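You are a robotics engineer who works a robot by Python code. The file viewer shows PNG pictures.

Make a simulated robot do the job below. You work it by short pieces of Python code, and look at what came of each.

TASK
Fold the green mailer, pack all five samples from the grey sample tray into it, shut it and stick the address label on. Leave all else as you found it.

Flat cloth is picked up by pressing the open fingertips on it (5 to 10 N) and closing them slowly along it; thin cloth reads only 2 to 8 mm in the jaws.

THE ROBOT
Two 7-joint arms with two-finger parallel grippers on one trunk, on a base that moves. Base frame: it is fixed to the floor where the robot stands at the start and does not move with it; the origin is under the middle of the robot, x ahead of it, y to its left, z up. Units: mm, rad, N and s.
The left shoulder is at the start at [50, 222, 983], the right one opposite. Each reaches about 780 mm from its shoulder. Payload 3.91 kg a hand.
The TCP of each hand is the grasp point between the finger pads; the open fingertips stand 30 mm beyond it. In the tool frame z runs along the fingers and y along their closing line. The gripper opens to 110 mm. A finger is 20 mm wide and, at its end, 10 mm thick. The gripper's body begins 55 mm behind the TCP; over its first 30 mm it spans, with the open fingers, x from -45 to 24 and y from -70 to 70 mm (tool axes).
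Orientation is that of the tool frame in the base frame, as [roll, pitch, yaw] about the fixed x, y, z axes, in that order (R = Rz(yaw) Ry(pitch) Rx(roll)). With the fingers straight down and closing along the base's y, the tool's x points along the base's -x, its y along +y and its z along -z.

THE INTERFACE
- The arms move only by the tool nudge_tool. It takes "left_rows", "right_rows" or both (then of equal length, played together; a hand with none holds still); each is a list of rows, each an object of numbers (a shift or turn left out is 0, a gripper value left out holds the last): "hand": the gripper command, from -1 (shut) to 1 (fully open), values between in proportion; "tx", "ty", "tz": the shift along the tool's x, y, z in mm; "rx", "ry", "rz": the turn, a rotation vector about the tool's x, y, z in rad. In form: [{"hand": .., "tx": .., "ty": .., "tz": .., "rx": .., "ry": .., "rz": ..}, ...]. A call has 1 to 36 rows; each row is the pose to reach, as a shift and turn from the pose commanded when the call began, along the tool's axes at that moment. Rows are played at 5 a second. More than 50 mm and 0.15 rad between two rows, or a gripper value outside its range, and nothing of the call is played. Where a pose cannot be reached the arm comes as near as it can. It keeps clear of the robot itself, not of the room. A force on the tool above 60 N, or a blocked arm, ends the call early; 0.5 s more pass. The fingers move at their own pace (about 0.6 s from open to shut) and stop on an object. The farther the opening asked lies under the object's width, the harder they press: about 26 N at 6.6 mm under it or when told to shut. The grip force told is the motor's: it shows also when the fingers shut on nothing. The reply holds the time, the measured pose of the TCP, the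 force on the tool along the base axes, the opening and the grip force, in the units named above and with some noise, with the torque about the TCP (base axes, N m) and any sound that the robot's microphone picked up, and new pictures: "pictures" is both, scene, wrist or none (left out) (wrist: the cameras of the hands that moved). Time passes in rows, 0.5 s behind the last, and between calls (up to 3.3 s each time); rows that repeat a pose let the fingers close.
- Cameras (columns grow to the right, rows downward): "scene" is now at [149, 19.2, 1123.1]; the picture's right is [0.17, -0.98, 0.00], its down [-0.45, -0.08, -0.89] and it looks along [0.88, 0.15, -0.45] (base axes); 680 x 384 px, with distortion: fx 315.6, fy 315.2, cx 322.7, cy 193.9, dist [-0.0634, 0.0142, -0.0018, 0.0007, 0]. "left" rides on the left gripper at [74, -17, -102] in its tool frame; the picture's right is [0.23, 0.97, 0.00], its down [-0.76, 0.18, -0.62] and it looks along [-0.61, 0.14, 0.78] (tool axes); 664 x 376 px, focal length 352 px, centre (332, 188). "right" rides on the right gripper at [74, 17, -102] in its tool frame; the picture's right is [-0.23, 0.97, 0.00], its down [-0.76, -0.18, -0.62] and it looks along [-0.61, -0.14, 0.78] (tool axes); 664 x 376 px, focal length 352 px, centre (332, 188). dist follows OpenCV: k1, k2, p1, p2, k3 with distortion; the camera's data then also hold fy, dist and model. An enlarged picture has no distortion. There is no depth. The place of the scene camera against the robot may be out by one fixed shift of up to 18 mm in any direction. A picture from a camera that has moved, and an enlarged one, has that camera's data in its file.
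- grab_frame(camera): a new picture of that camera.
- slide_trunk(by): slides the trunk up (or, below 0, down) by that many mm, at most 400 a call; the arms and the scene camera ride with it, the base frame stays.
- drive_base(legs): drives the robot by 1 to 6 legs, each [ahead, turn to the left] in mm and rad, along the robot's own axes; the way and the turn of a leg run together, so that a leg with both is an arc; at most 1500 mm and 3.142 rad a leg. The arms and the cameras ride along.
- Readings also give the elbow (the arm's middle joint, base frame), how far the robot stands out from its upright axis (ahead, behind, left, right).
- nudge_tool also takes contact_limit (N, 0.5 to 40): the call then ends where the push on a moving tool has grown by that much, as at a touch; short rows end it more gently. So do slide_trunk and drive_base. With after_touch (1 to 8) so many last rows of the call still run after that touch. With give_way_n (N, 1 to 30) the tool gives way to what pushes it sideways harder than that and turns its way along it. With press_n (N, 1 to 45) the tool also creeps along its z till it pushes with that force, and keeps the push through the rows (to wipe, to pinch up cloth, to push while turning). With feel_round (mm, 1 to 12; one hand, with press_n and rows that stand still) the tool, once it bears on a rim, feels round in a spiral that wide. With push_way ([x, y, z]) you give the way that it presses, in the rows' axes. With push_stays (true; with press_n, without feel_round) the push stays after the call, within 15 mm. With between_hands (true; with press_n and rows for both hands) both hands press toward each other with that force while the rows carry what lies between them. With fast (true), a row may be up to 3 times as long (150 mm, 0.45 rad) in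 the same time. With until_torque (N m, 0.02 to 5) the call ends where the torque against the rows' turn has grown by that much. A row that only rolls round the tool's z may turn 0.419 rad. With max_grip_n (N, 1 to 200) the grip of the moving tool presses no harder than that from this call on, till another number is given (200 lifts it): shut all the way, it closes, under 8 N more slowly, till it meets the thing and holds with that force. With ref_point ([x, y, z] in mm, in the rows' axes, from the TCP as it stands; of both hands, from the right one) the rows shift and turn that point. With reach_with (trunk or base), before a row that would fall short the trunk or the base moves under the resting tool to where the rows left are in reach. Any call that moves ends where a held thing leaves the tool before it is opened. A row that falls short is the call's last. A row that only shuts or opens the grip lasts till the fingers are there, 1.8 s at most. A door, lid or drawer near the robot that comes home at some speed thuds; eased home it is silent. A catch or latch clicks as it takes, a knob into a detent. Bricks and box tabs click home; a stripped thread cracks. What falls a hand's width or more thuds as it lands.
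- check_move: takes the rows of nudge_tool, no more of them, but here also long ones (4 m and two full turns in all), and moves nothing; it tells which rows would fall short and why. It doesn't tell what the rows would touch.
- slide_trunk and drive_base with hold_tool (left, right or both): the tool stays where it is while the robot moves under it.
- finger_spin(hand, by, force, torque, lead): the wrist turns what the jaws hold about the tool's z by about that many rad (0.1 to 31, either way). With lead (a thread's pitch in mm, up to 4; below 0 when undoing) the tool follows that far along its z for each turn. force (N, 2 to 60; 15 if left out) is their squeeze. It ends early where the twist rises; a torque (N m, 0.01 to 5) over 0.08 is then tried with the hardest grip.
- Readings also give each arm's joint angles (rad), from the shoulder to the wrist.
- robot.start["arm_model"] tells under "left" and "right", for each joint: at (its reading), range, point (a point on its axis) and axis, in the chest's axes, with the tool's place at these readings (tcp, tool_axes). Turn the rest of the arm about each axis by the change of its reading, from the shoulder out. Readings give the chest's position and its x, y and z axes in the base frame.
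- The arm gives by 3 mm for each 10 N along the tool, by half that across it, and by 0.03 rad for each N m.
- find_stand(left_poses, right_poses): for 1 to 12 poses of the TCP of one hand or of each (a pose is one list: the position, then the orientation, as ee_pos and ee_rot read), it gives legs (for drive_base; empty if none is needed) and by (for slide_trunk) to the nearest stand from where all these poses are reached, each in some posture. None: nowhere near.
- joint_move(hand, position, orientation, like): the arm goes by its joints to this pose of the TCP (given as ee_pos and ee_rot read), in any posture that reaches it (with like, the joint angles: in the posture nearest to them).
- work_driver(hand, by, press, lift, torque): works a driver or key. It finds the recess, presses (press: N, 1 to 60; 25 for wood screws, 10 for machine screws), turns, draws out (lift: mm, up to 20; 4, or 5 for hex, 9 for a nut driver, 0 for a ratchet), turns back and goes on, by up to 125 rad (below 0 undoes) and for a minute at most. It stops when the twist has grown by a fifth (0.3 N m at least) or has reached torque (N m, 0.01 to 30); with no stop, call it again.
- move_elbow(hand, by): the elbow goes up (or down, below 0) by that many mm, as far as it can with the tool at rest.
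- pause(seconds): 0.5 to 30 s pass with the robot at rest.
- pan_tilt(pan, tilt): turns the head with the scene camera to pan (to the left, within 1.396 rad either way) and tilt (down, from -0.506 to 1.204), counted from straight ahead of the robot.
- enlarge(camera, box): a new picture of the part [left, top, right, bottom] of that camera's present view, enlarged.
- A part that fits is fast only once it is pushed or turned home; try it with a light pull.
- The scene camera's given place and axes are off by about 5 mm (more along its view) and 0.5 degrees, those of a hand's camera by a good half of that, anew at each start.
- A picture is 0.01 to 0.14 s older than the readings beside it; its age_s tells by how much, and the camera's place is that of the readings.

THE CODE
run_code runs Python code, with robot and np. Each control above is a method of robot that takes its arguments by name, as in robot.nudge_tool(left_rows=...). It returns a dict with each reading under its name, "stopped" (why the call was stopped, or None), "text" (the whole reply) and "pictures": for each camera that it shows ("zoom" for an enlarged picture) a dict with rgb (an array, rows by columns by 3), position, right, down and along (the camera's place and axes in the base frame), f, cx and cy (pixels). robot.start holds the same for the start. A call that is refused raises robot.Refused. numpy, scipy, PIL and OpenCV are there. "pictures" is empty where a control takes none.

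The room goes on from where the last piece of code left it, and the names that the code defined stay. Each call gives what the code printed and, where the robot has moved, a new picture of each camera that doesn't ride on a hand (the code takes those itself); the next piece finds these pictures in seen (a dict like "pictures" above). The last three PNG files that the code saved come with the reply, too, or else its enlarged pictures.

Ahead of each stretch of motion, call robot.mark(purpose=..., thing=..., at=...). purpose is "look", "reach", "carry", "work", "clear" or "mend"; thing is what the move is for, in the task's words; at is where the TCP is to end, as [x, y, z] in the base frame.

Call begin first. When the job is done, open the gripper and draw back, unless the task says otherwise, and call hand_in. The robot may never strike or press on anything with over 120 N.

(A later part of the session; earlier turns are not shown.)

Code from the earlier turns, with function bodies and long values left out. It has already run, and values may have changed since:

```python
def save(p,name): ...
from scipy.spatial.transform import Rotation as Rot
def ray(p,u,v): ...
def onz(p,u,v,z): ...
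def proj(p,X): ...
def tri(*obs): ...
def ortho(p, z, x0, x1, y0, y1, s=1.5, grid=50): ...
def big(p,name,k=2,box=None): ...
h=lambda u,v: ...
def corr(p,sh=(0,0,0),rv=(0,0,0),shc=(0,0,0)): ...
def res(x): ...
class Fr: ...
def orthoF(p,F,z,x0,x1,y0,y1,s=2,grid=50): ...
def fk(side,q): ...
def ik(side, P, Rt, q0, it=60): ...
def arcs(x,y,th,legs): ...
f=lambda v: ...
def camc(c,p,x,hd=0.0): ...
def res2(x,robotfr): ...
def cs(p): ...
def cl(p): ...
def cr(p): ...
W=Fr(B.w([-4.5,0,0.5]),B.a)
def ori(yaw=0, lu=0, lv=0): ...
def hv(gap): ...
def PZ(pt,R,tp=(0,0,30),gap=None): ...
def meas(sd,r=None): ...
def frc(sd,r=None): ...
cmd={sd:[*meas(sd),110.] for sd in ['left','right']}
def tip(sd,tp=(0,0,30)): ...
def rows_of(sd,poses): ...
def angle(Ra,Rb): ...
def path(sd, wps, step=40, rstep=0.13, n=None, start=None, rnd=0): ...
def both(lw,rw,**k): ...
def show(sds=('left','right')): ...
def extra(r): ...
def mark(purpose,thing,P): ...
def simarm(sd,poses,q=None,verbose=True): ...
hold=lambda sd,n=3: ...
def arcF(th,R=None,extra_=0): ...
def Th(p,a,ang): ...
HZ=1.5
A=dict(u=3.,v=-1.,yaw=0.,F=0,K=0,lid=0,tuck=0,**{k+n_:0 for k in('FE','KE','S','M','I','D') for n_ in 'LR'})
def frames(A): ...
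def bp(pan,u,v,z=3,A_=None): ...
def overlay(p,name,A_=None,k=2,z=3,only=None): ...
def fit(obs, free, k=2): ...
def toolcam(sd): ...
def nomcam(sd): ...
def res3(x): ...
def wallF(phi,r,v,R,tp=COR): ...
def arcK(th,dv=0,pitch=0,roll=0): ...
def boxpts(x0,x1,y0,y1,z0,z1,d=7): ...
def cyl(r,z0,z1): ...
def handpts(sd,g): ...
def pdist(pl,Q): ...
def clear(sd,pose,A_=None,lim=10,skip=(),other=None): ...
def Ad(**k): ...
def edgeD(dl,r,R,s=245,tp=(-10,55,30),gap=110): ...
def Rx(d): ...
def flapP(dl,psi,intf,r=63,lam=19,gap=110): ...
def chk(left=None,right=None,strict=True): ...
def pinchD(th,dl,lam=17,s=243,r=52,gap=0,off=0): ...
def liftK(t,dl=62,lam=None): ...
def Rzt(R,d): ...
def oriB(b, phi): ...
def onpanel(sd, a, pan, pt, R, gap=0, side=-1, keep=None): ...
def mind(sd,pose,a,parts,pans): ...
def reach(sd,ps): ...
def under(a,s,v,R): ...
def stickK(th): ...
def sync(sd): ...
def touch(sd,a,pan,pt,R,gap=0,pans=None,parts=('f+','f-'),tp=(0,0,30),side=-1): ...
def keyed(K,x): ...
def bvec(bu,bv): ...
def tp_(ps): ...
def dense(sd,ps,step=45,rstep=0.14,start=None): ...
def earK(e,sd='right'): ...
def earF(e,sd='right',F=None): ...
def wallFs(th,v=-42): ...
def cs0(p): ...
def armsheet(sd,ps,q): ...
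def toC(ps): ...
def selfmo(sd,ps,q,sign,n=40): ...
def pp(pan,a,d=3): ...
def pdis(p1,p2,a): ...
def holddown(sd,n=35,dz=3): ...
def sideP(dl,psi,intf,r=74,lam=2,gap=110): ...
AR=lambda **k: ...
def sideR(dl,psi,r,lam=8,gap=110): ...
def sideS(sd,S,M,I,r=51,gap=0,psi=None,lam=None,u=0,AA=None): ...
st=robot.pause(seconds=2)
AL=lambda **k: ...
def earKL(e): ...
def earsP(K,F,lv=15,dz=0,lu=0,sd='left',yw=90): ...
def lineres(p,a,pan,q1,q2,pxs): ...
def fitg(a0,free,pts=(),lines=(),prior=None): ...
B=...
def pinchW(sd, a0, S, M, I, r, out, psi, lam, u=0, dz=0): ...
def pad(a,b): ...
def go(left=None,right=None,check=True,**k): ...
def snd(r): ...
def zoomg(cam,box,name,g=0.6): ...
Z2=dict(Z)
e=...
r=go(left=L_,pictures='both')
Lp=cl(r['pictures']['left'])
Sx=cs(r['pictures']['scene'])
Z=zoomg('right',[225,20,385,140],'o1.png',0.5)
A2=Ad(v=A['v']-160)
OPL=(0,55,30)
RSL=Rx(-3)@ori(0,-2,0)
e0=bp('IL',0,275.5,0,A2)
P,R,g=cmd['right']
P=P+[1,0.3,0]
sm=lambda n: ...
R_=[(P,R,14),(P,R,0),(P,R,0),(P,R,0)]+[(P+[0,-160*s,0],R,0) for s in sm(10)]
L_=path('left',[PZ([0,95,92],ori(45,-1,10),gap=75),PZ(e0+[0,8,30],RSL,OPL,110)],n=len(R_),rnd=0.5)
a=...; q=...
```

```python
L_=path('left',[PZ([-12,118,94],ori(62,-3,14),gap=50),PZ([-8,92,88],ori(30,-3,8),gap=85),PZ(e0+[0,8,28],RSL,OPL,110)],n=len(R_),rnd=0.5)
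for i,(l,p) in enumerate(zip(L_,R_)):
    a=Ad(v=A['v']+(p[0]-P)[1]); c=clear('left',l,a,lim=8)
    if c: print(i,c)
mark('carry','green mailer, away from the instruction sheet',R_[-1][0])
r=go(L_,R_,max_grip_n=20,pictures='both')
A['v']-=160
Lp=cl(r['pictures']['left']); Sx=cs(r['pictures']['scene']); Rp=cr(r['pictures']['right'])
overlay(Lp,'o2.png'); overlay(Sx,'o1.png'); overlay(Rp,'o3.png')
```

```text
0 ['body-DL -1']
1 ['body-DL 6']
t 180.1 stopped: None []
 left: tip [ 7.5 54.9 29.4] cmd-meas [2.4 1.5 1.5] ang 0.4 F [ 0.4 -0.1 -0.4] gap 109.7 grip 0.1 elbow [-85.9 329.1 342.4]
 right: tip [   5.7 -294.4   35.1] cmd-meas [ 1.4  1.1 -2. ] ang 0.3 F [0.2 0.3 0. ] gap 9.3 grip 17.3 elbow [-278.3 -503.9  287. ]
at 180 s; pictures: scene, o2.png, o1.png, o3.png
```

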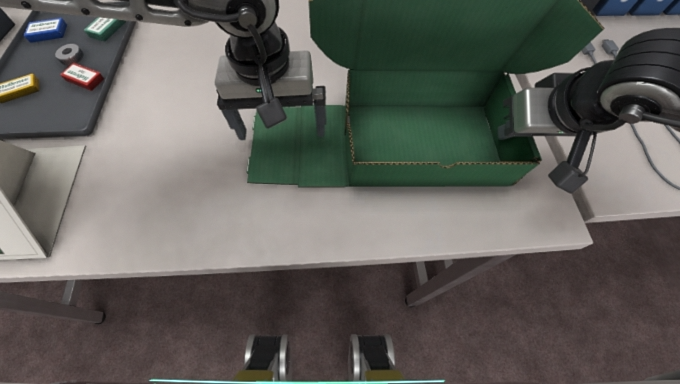

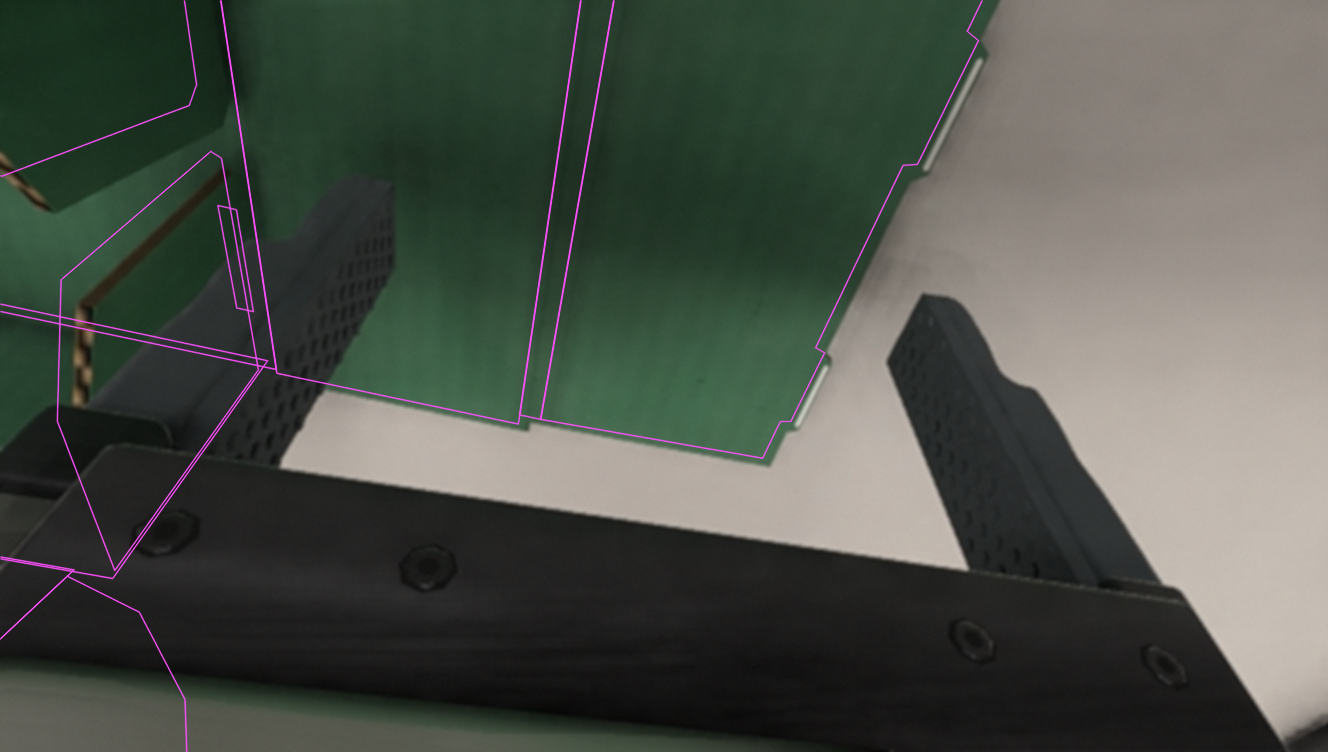

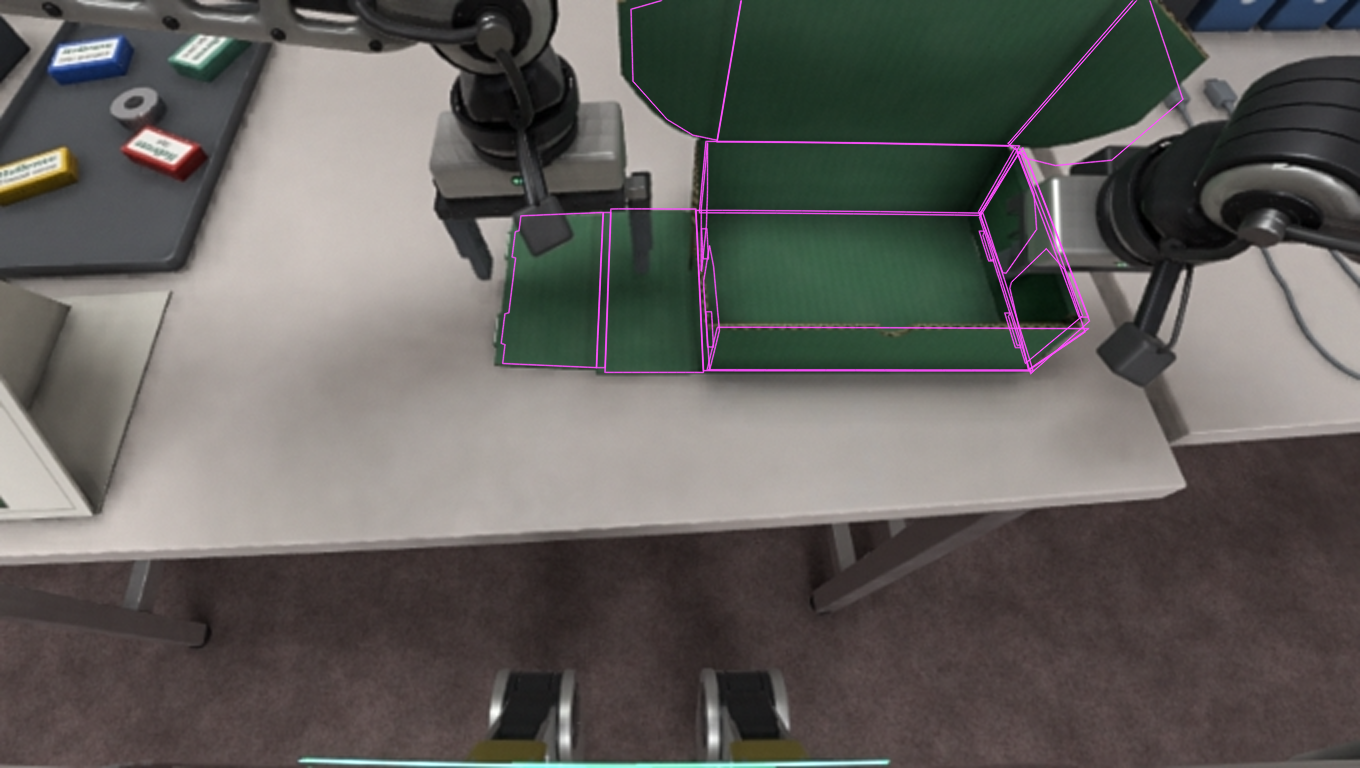

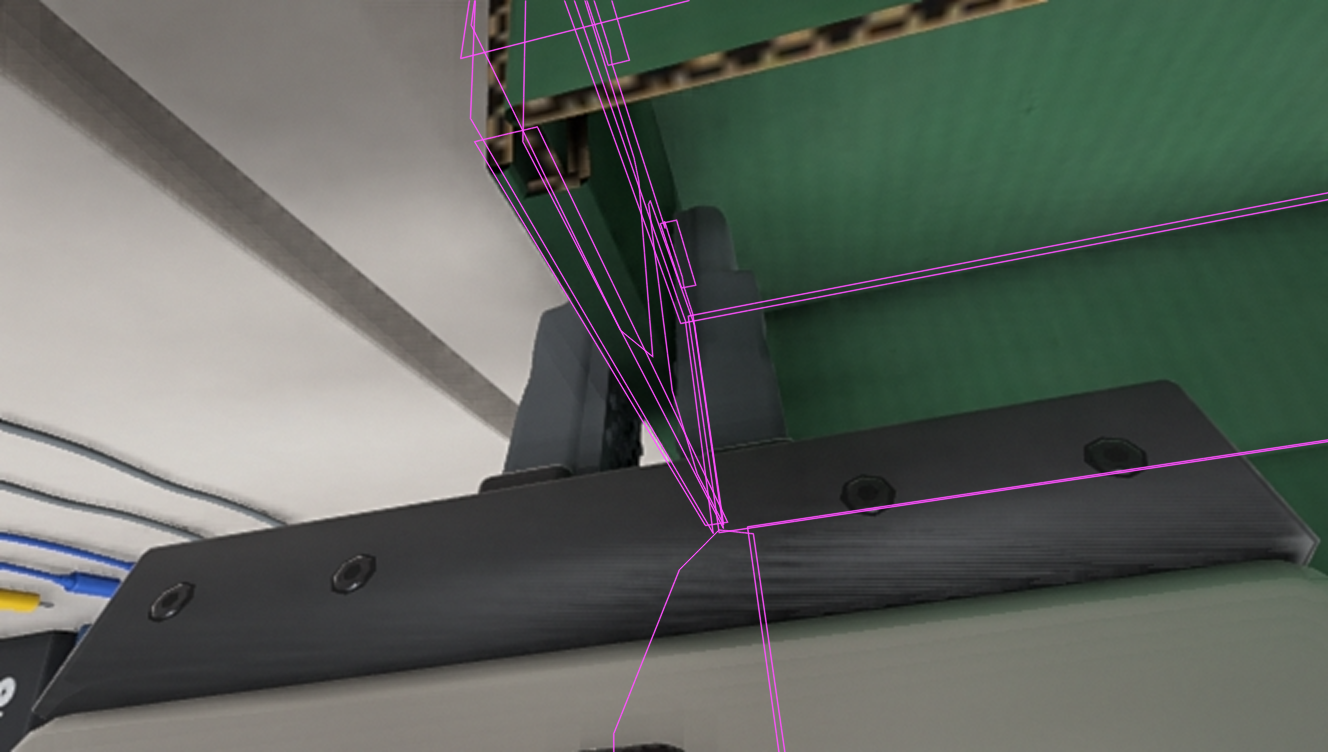

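```python
fit([(Lp,'IL',(72.5,275.5),(771,465)),(Lp,'IL',(28,278.5),(833,362)),(Lp,'IL',(-28,278.5),(926,175)),(Lp,'IL',(-55,278.5),(989,55)),(Lp,'SL',(80,198.5),(529,431)),(Lp,'KEL',(133,196.5,1.5),(82,305)),(Lp,'FEL',(-133,196.5,1.5),(48,210))],['u','v','yaw','KEL','FEL','F','K'])
fit([(Sx,'DR',(216,-177),(1207,58)),(Sx,'DL',(216,177),(620,70))],['DR','lid'])
sync('left'); sync('right')
e0=bp('IL',0,275.5,0); print(e0)
RSL=Rx(-3)@ori(A['yaw'],-2,0)
P,R,g=cmd['right']; t0=tp_(cmd['right'])
RH=ori(0,-8,0); hp=bp('base',-8,-45,3)
rw=[PZ(t0+[-3,0,8],R,gap=24),PZ([0,t0[1]+2,92],ori(0,-18,0),gap=24),PZ([0,t0[1]+50,92],ori(0,-13,0),gap=5),PZ(hp+[0,-4,45],RH,gap=0),PZ(hp+[0,0,6],RH,gap=0)]
R_=[(P,R,24)]+path('right',rw,step=26,rnd=0.5)
L_=path('left',[PZ(e0+[0,5,7],RSL,OPL,110)],n=3)
for p in R_: print(tp_(p).round(),round(p[2]),clear('right',p,lim=6,other=L_[-1]))
mark('reach','base of the mailer, to hold it down',R_[-1][0])
r=go(L_,R_,max_grip_n=200,pictures='both')
Lp=cl(r['pictures']['left']); Sx=cs(r['pictures']['scene'])
overlay(Lp,'o2.png'); overlay(Sx,'o1.png')
```

```text
{'u': 12.4, 'v': -168.5, 'yaw': 0.1, 'KEL': 89.0, 'FEL': 92.0, 'F': 88.5, 'K': 84.8} res [ 0.6 -0.   0.4 -0.4 -0.   0.6 -1.3 -0.   0.5  0.7  0.   0.   0.2 -1. ]
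{'DR': 2.1, 'lid': 12.6} res [-35.2  10.6   3.3   0.1]
[ 12. 107.   0.]
[   6. -294.   35.] 24 ['f+-MR 4', 'f+-IR 4']
[   2. -294.   59.] 24 ['f+-MR 4', 'f+-IR 4']
[   1. -292.   82.] 24 []
[   0. -277.   92.] 18 []
[   0. -253.   91.] 8 []
[   1. -236.   78.] 3 []
[   4. -223.   57.] 1 []
[   4. -216.   34.] 0 []
[   4. -214.    9.] 0 ['f+-base 5', 'f--base 5']
t 182.4 stopped: None []
 left: tip [14.6 58.  10.7] cmd-meas [-2.6 -0.8 -0.9] ang 0.3 F [-0.8  0.5 -0.6] gap 109.7 grip 0.1 elbow [-86.3 321.7 331.1]
 right: tip [   3.4 -212.5    6.1] cmd-meas [ 0.9 -1.   2.9] ang 0.4 F [0.8 0.3 0.2] gap 0.0 grip 18.1 elbow [-190.  -450.1  248.1]
at 182 s; pictures: scene, o2.png, o1.png
```

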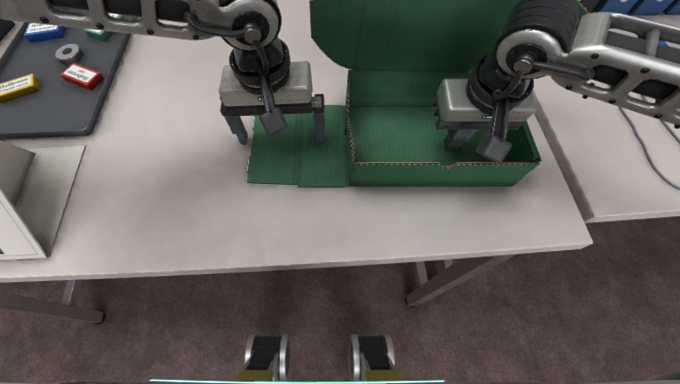

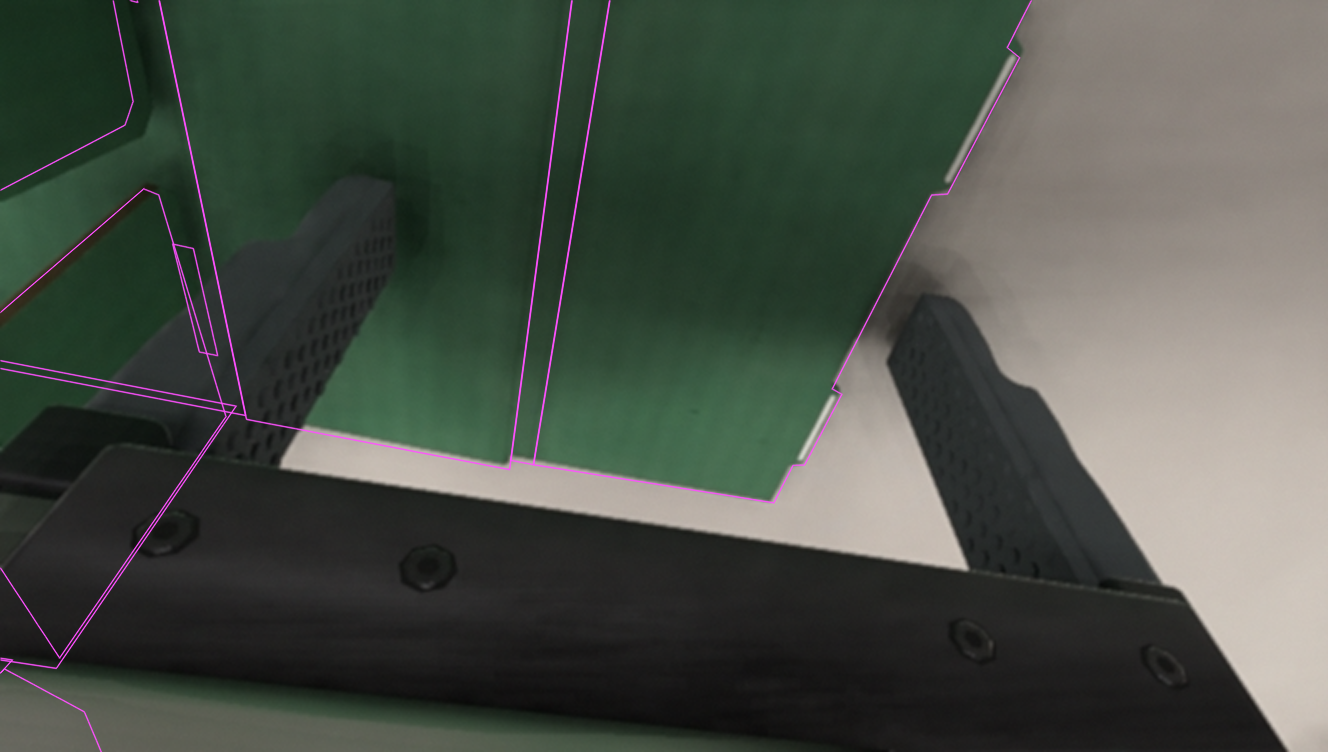

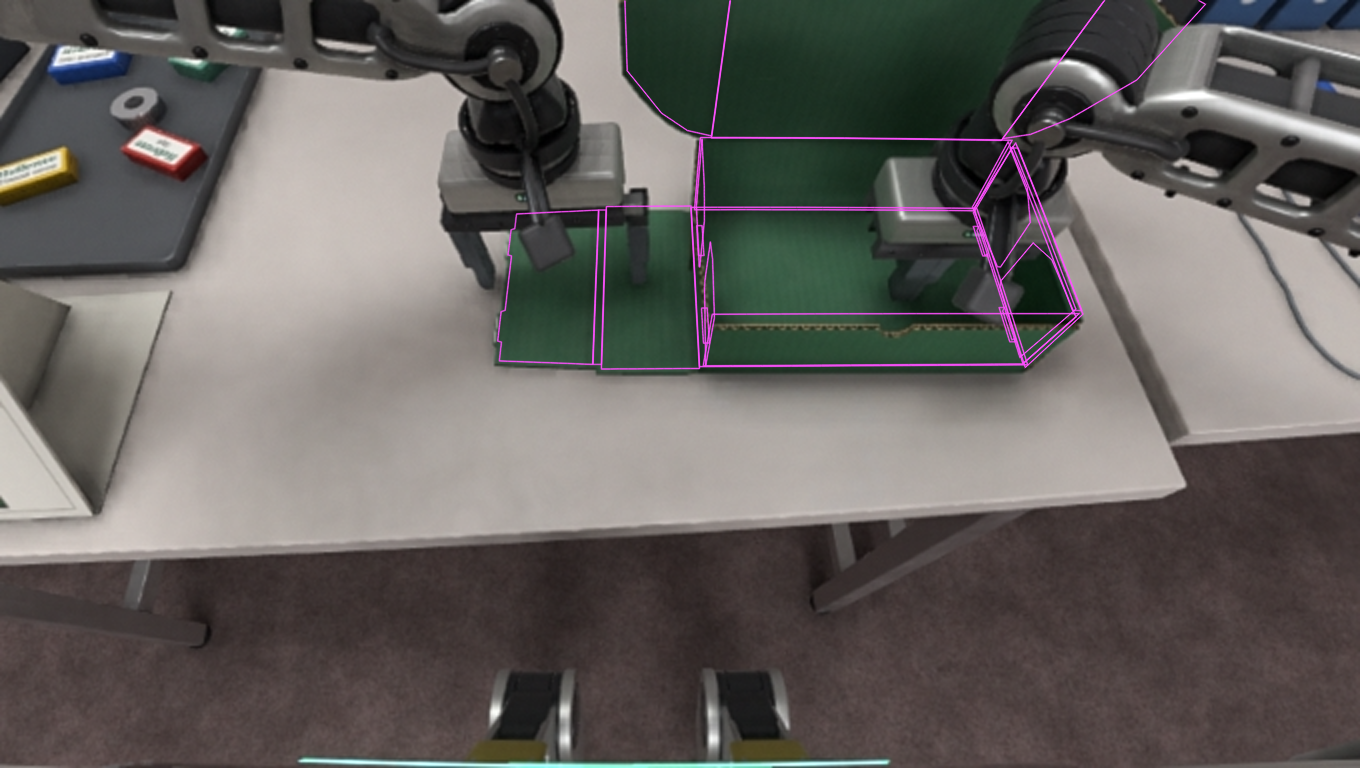

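```python
A.update(DR=45,F=85,lid=14)
sync('left'); sync('right')
mark('work','green mailer: hold the base down',cmd['right'][0]-[0,0,3])
holddown('right',33)
c0=np.array([e0[0],e0[1]+4.5,0.])
mark('reach','green mailer: left side wall',PZ(c0,RSL,OPL)[0])
go(left=[PZ(c0+[0,0,z],RSL,OPL) for z in (5,3.5,2.5,1.6,0.8,0,-0.8,-1.6,-2.4,-3.2)],contact_limit=3.5,quiet=True); print(tip('left',OPL))
c0=cmd['left'][0]+cmd['left'][1]@np.array(OPL,float); z0=c0[2]-0.4
lp=[PZ([e0[0],e0[1]+d,z0],RSL,OPL) for d in (2,-1,-3.5,-4.5,-4.5)]
mark('work','green mailer: raise the left side wall',lp[-1][0])
go(left=lp); print(c0,tip('left',OPL))
Z=zoomg('left',[370,90,550,230],'o1.png',0.7)
```

```text
t 183.7 stopped: None []
 left: tip [12.  58.6 12.2] cmd-meas [ 3.1 -0.8 -1.1] ang 0.2 F [ 0.2 -0.2 -0.5] gap 109.7 grip 0.1 elbow [-86.3 321.7 331.1]
 right: tip [   3.3 -212.6    3.9] cmd-meas [  2.3   1.4 -15.1] ang 0.0 F [-5.1 -3.5 33.5] gap 0.0 grip 18.6 elbow [-189.1 -447.5  250.6]
t 185.3 stopped: stopped in row 6 (left hand): the force on the tool changed by as much as was asked; the commanded pose now lies on the row's line, as far along as the tool got ["stopped in row 6 (left hand): the force on the tool changed by as much as was asked; the commanded pose now lies on the row's line, as far along as the tool got"]
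 left: tip [ 9.8 56.9  4.3] cmd-meas [ 0.3  0.2 -0.2] ang 0.0 F [-0.7 -0.6  0.5] gap 109.7 grip 0.0 elbow [-86.2 321.9 330.4]
 right: tip [   3.3 -212.6    3.9] cmd-meas [  2.3   1.4 -15.1] ang 0.0 F [-4.3 -3.8 32. ] gap 0.0 grip 18.1 elbow [-189.1 -447.5  250.6]
[ 10.1 111.8   1.4]
t 186.4 stopped: None []
 left: tip [11.7 50.5  4.1] cmd-meas [ 0.3 -2.6 -0.5] ang 0.6 F [-1.2  6.5  1.2] gap 110.0 grip 0.9 elbow [-80.8 316.9 324.5]
 right: tip [   3.3 -212.6    3.9] cmd-meas [  2.3   1.3 -15.1] ang 0.1 F [-3.3 -4.9 30.9] gap 0.0 grip 18.7 elbow [-189.1 -447.5  250.6]
[ 10.4 112.    1.2] [ 11.6 105.4   1.8]
at 186 s; pictures: scene, o1.png
```

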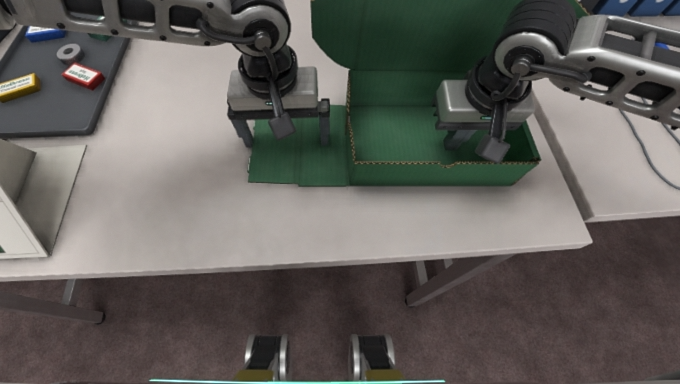

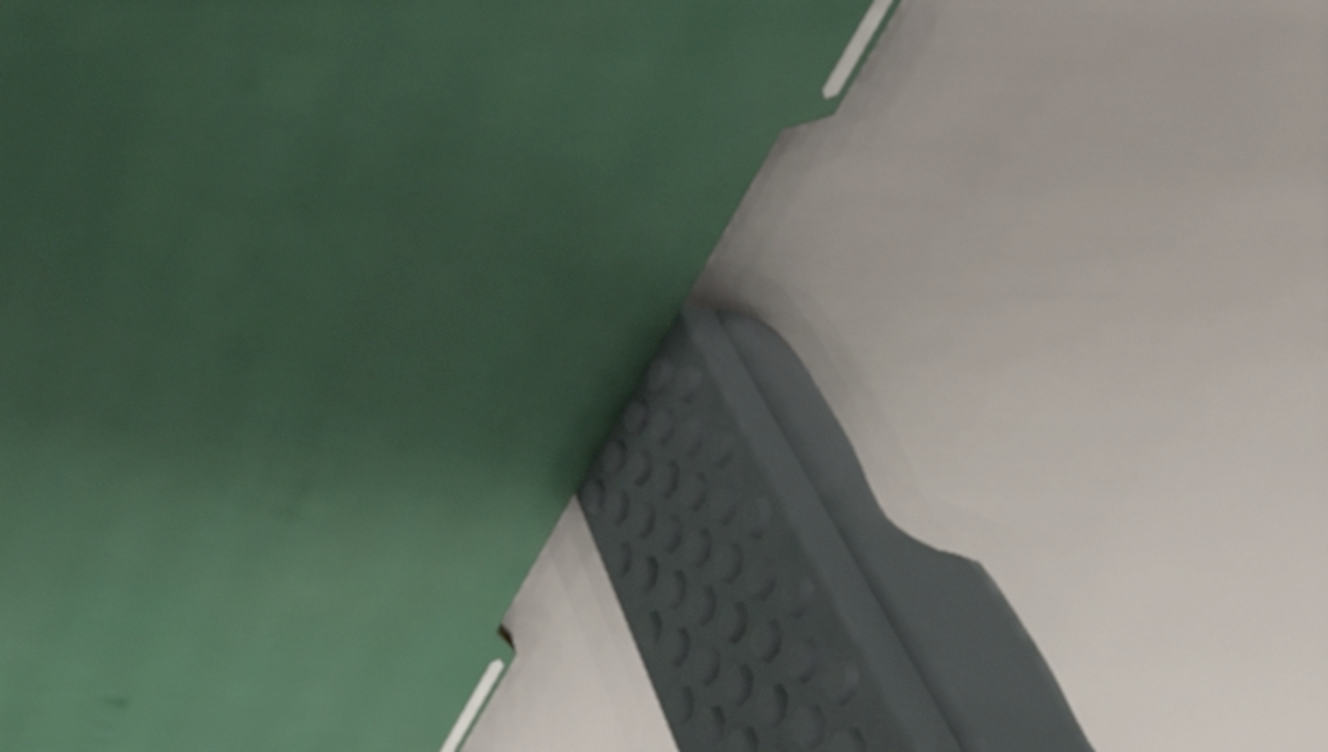

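```python
vh=33.3
def sidePL(dl,psi,intf,r=74,lam=2,gap=110):
    t=np.radians(dl); return PZ([12,vh+r*np.cos(t)-intf,z0+r*np.sin(t)],Rx(-psi)@ori(A['yaw'],-lam,0),(0,gap/2,30),gap)
lp=[sidePL(d,p,i,lam=l) for d,p,i,l in [(0,3,6.6,2),(1,3,6.6,2),(3,3.5,6.6,2),(6,5,6.5,2),(10,8,6.4,3),(15,12,6.3,4),(20,16,6.3,5),(25,20,6.2,6),(30,24,6,7),(34,28,5.5,8)]]
lp2=[sidePL(d,p,0,r,8) for d,p,r in [(41,27,70),(47,25,70.5),(53,22,71),(59,19,71.3),(65,17,71.5),(69,16,71.7)]]
q=None
for p in lp[::3]+lp2:
    q=simarm('left',[p],q,verbose=False); print(tp_(p).round(),clear('left',p,lim=8,skip=('IL','SL','ML'),other=tuple(cmd['right'])),armsheet('left',p,q)[:3])
mark('work','green mailer: raise the left side wall',lp[-1][0])
r=go(left=lp+[lp[-1]],pictures='both'); print(tip('left',OPL))
Lp=cl(r['pictures']['left']); overlay(Lp,'o2.png',Ad(IL=35))
```

```text
[12. 46.  4.] ['f+-table -0', 'f--table 6'] (280, 61, 49)
[12. 46. 13.] ['f+-table 7'] (275, 58, 46)
[12. 44. 41.] [] (229, 51, 41)
[12. 41. 68.] [] (184, 47, 53)
[12. 37. 72.] [] (191, 50, 52)
[12. 32. 76.] [] (206, 53, 51)
[12. 25. 78.] [] (225, 59, 50)
[12. 18. 80.] [] (246, 64, 52)
[12. 11. 82.] [] (262, 68, 56)
[12.  6. 83.] [] (272, 71, 59)
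t 189.6 stopped: None []
 left: tip [13.1 40.1 68.6] cmd-meas [-1.2  0.5 -0.7] ang 0.4 F [-0.1  1.4  0.3] gap 110.0 grip 0.8 elbow [-125.7  400.7  322.2]
 right: tip [   3.4 -212.6    3.9] cmd-meas [  2.2   1.4 -15.1] ang 0.0 F [-4.3 -4.6 31.4] gap 0.0 grip 19.2 elbow [-189.1 -447.5  250.6]
[12.8 88.7 42.8]
at 190 s; pictures: scene, o2.png
```

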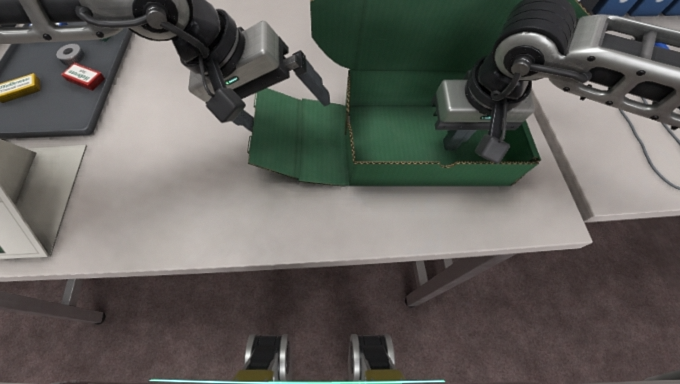

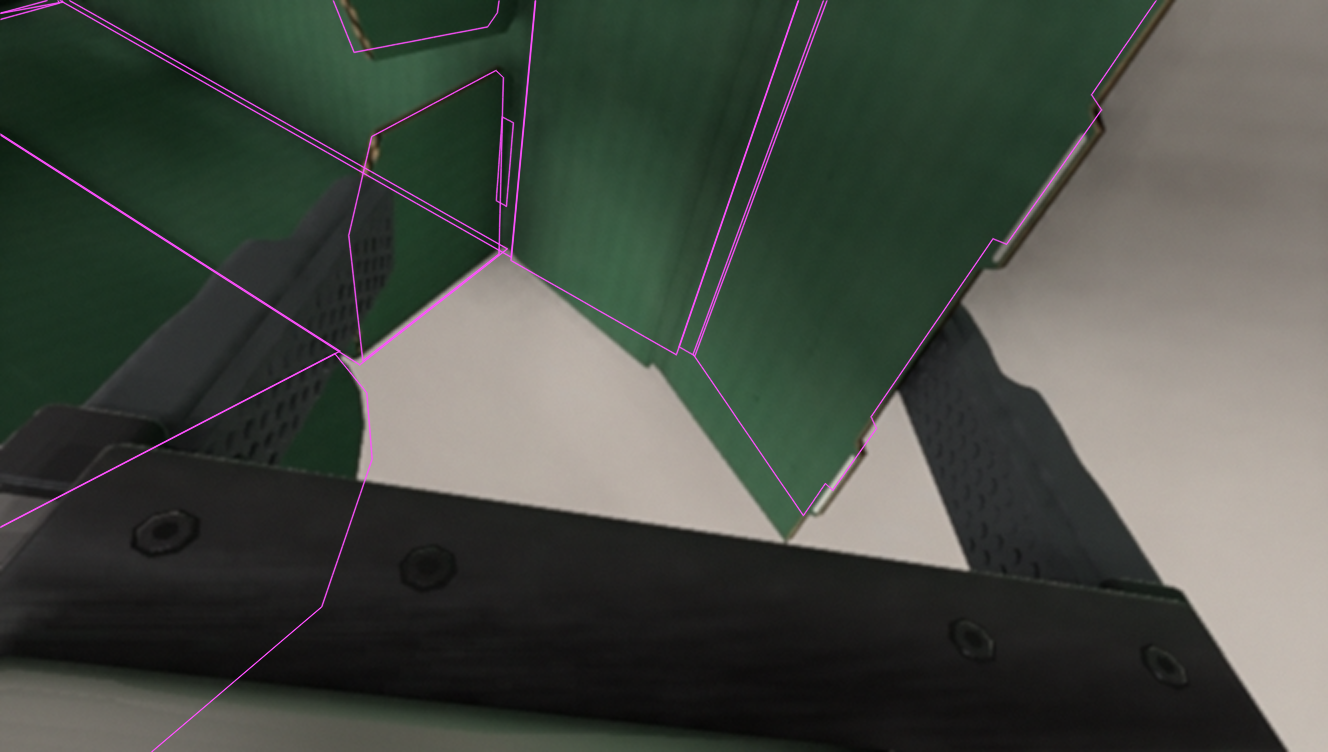

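```python
A.update(SL=12,IL=28)
fit([(Lp,'SL',(80,198.5),(648,368)),(Lp,'IL',(72.5,275.5,1.5),(786,543)),(Lp,'IL',(-28,278.5,0),(1005,267)),(Lp,'IL',(-55,278.5,0),(1103,130))],['SL','IL'])
overlay(Lp,'o2.png')
Ti=np.linalg.inv(frames(A)['IL']); print((Ti@np.r_[tip('left',OPL),1])[:3])
P,R=meas('left'); print('edge in tool',R.T@(bp('IL',0,275.5,0)-P))
def sideL(S,M,I,r,psi,lam,gap,part='f+',u=0):
    a=Ad(SL=S,ML=M,IL=I); R=Rot.from_euler('z',a['yaw'],degrees=True).as_matrix()@Rx(-psi)@ori(0,-lam,0)
    return touch('left',a,'IL',(u,205+r),R,gap,parts=(part,) if gap>0 else ('f+','f-'),tp=(0,gap/2+(0 if gap>0 else 0),30)),a
print(tp_(cmd['left']),tip('left',OPL))
```

```text
{'SL': 9.7, 'IL': 24.7} res [ 4.   1.7  1.5  0.4 -1.   1.9  0.3  1. ]
[  0.7 264.8  -5.6]
edge in tool [-0.9 55.  17.9]
[12.1 40.6 68. ] [12.8 88.7 42.8]
at 190 s; pictures: o2.png
```

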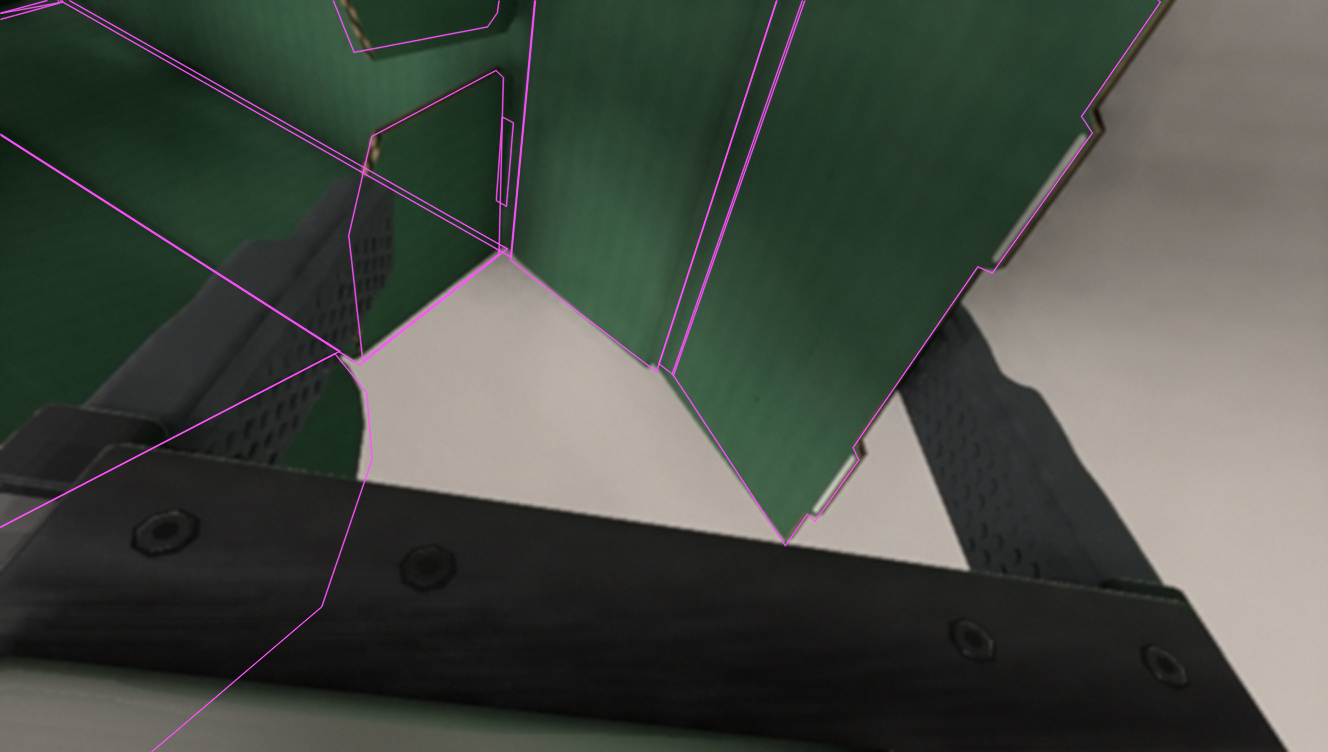

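```python
def edgeL(S,I,zc,psi,lam,gap=110):
    a=Ad(SL=S,IL=I); R=Rx(-psi)@ori(A['yaw'],-lam,0)
    return PZ(bp('IL',0,275.5,0,a),R,(0,gap/2,zc),gap),a
K1=[edgeL(10.5,33,16.5,28,8),edgeL(12.5,41,15.5,28,8),edgeL(16,47,14.5,28,8)]
K2=[sideL(S,0,I,r,psi,lam,g) for S,I,r,psi,lam,g in [(21,53,55,28,8.5,110),(29,58,55,28,9,102),(39,62,55,27,10,92),(50,65,54,27,11,82),(61,66,54,26,12,72),(71,66,53,26,13,62),(79,67,53,26,14,54),(84,70,52,26,15,46)]]
q=None
for ps,a in K1+K2:
    q=simarm('left',[ps],q,verbose=False)
    print(round(a['SL']+a['IL']),(ps[0]+ps[1]@[0,ps[2]/2,30]).round(),round(reach('left',ps)),clear('left',ps,a,lim=10,skip=(('f+','IL'),),other=tuple(cmd['right'])),armsheet('left',ps,q)[:3])
lp=dense('left',[k[0] for k in K1+K2]); print(len(lp),chk(left=lp,strict=False))
```

```text
44 [14. 81. 52.] 366 [] (193, 49, 51)
54 [14. 71. 62.] 367 [] (204, 53, 50)
63 [14. 60. 72.] 370 [] (218, 56, 50)
74 [12. 48. 82.] 368 [] (231, 61, 51)
87 [12. 32. 95.] 371 [] (246, 66, 54)
101 [ 12.  11. 106.] 375 [] (269, 72, 60)
115 [ 12. -12. 113.] 379 [] (288, 78, 66)
127 [ 12. -34. 116.] 387 [] (310, 88, 76)
137 [ 12. -53. 115.] 391 [] (324, 95, 83)
146 [ 12. -70. 112.] 396 [] (336, 102, 90)
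154 [ 12. -80. 107.] 397 ['f--other 20'] (341, 104, 92)
11 True
at 190 s; pictures: scene
```

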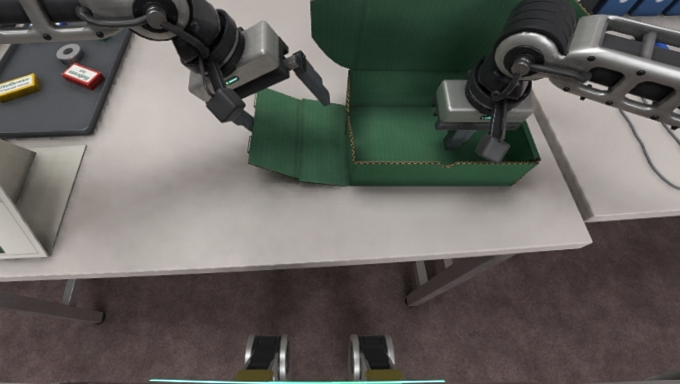

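```python
lp=dense('left',[k[0] for k in (K1+K2)[:9]])
mark('work','green mailer: raise the left side wall',lp[-1][0])
r=go(left=lp+[lp[-1]],pictures='both')
Lp=cl(r['pictures']['left']); a=K2[5][1]; overlay(Lp,'o2.png',a,only=['IL','SL','ML','base','KEL','FEL'],z=0)
Rp=cr(robot.grab_frame(camera='right')['pictures']['right']); overlay(Rp,'o3.png',a)
Z=zoomg('scene',[250,30,450,200],'o1.png',0.7)
```

```text
t 192.3 stopped: None []
 left: tip [ 15.6 -73.  128. ] cmd-meas [-3.4 -8.   0.9] ang 0.5 F [ 0.2 23.5  2.1] gap 66.5 grip 10.2 elbow [-77.7 301.  361. ]
 right: tip [   5.  -215.6   15.9] cmd-meas [  0.6   4.  -27.1] ang 0.7 F [ -3.7 -14.1  34.7] gap 0.0 grip 18.7 elbow [-186.1 -447.2  252. ]
at 192 s; pictures: scene, o2.png, o3.png, o1.png
```

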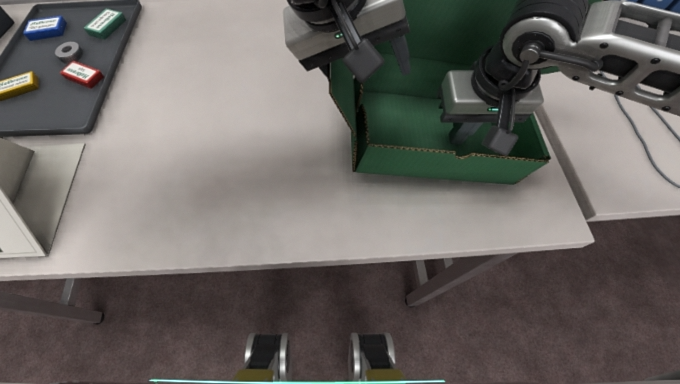

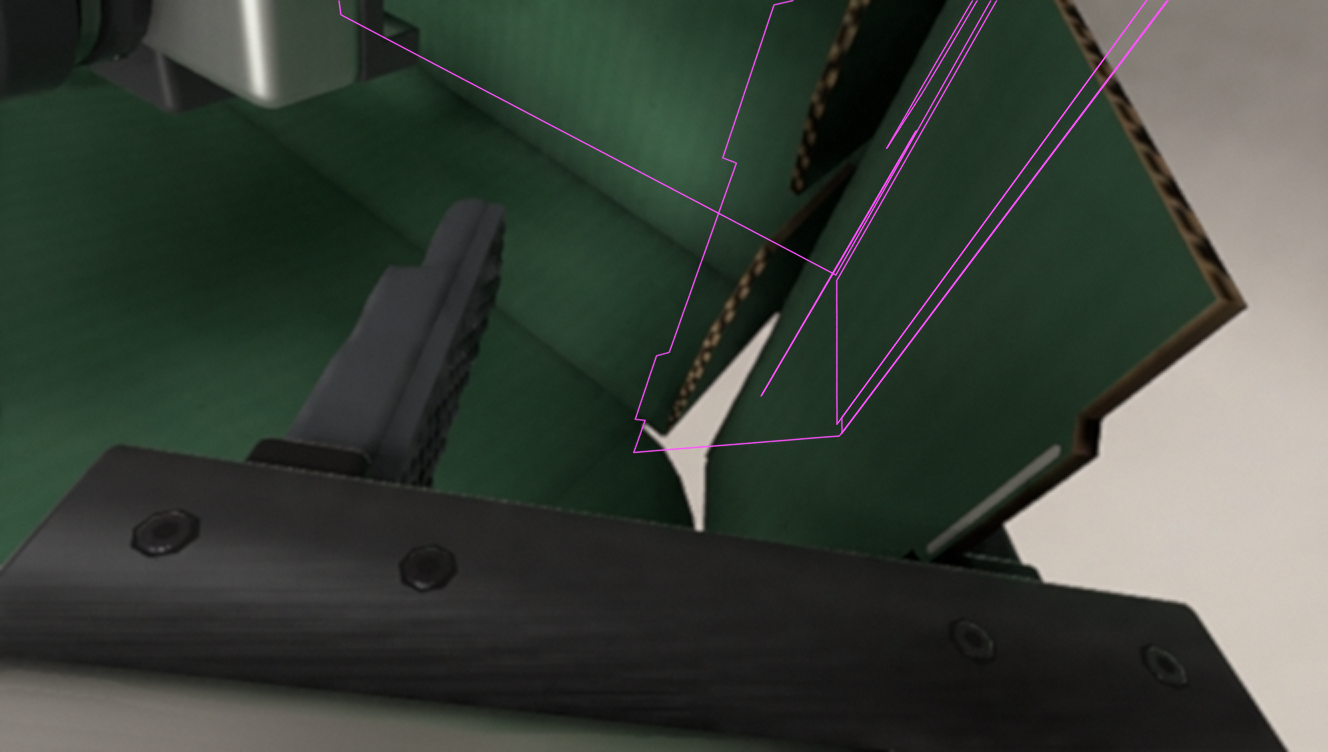

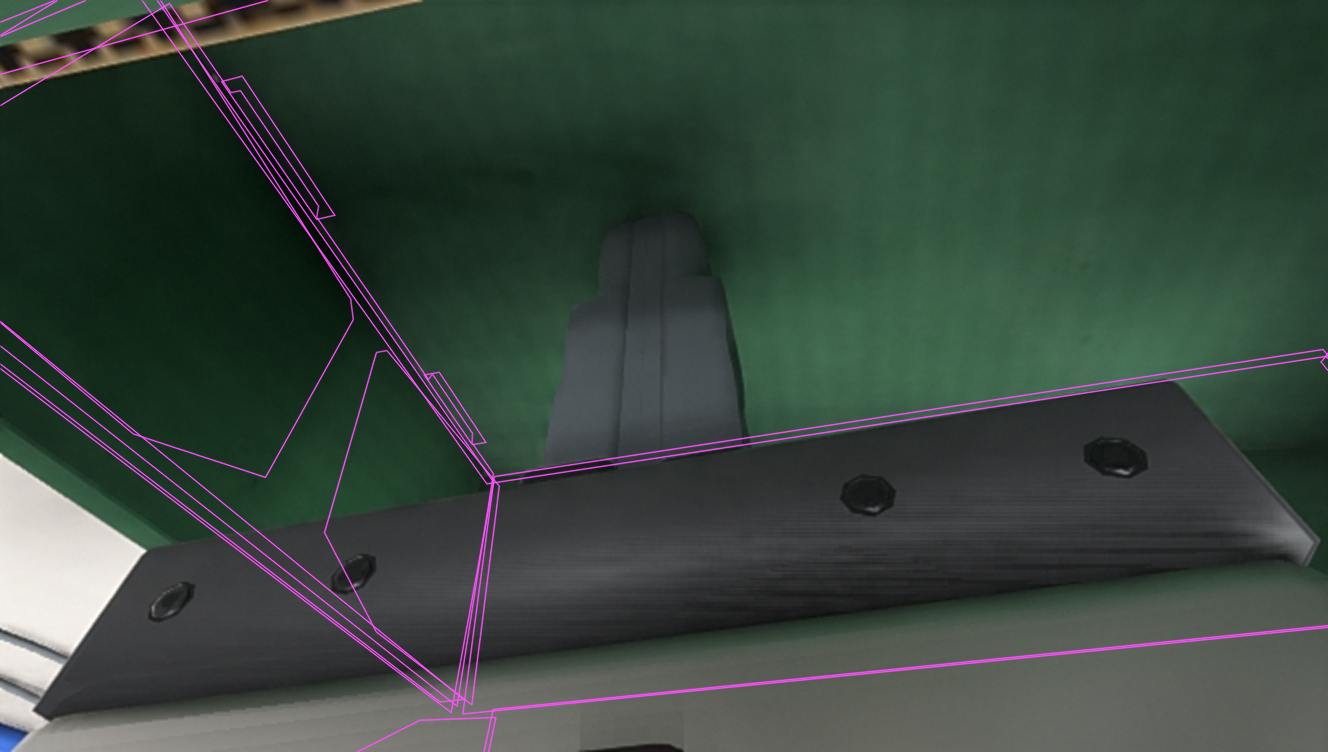

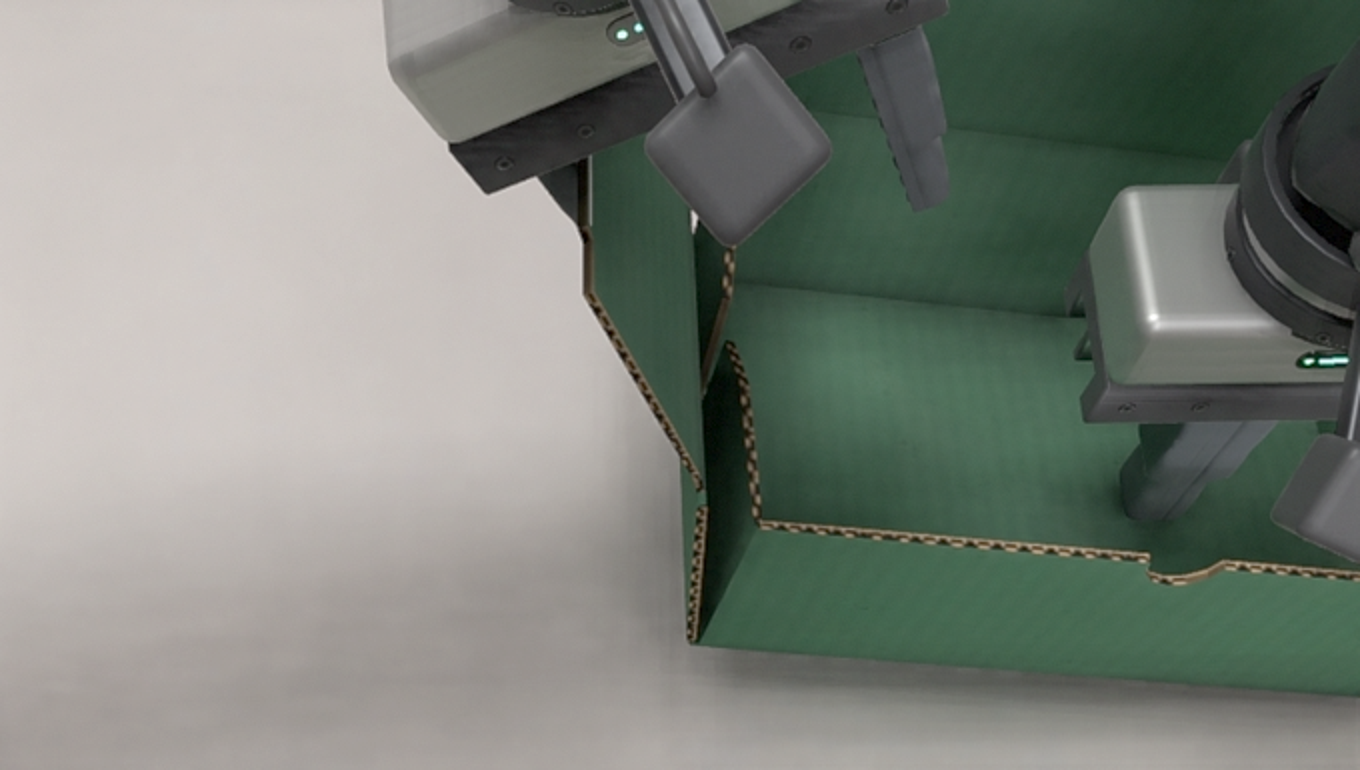

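```python
Z=zoomg('left',[420,220,560,300],'o1.png',0.5)
Z=zoomg('scene',[295,45,385,125],'o2.png',0.55)
P,R=meas('left'); print(tip('left',(0,33,30)), st['left_wrist_torque'],W.R.T@np.array(st['left_wrist_torque']))
def frames(A):
    T0=Th([0,0,0],[0,0,1],A['yaw']); T0[:2,3]=A['u'],A['v']
    if A.get('roll',0): T0=T0@Th([0,-127,0],[1,0,0],A['roll'])
    T={'base':T0}
    T['F']=T0@Th([-78.5,0,HZ],[0,1,0],A['F']); T['K']=T0@Th([78.5,0,HZ],[0,-1,0],A['K'])
    T['lid']=T['K']@Th([151,0,HZ],[0,-1,0],A['lid']); T['tuck']=T['lid']@Th([304,0,HZ],[0,-1,0],A['tuck'])
    for s_,n_ in((1,'L'),(-1,'R')):
        ax=[s_,0,0]
        T['FE'+n_]=T['F']@Th([0,s_*122.5,HZ],ax,A['FE'+n_]); T['KE'+n_]=T['K']@Th([0,s_*122.5,HZ],ax,A['KE'+n_])
        T['S'+n_]=T0@Th([0,s_*125.5,HZ],ax,A['S'+n_]); T['M'+n_]=T['S'+n_]@Th([0,s_*198.5,HZ],ax,A['M'+n_]); T['I'+n_]=T['M'+n_]@Th([0,s_*205,HZ],ax,A['I'+n_])
        T['D'+n_]=T['lid']@Th([0,s_*114,HZ],ax,A['D'+n_]); T['s1'+n_]=T['s2'+n_]=T0
    return T
C=fitg(Ad(roll=7,SL=70,IL=-15),['u','v','roll','SL','IL'],pts=[(Lp,'IL',(-72.5,275.5,0),(1247,307)),(Lp,'IL',(-55,278.5,0),(1098,455)),(Lp,'SL',(80,198.5,0),(706,456)),(Lp,'FEL',(-133,196.5,1.5),(797,190)),(Lp,'KEL',(148.5,122.5,1.5),(667,430)),(Lp,'KEL',(133,196.5,1.5),(783,238))])
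overlay(Lp,'o3.png',C,only=['IL','SL','ML','base','KEL','FEL'],z=0)
for pt in [(0,205),(0,275.5)]: print('tool',R.T@(bp('IL',*pt,0,C)-P),bp('IL',*pt,0,C))
```

```text
[ 15.6 -43.3 113.8] [-0.09, 0.02, -0.31] [-0.1  0.  -0.3]
{'u': 14.9, 'v': -171.0, 'roll': 7.8, 'SL': 80.8, 'IL': -24.5} res [-0.6 -4.2  1.9 -2.   5.9  5.8 -5.5 -0.7  4.8  5.6 -5.9 11.1]
tool [ 0.9 31.5 29.9] [ 14.7 -44.7 114.4]
tool [-14.8  32.  -38.9] [ 14.7 -13.8 177.7]
at 192 s; pictures: o1.png, o2.png, o3.png
```

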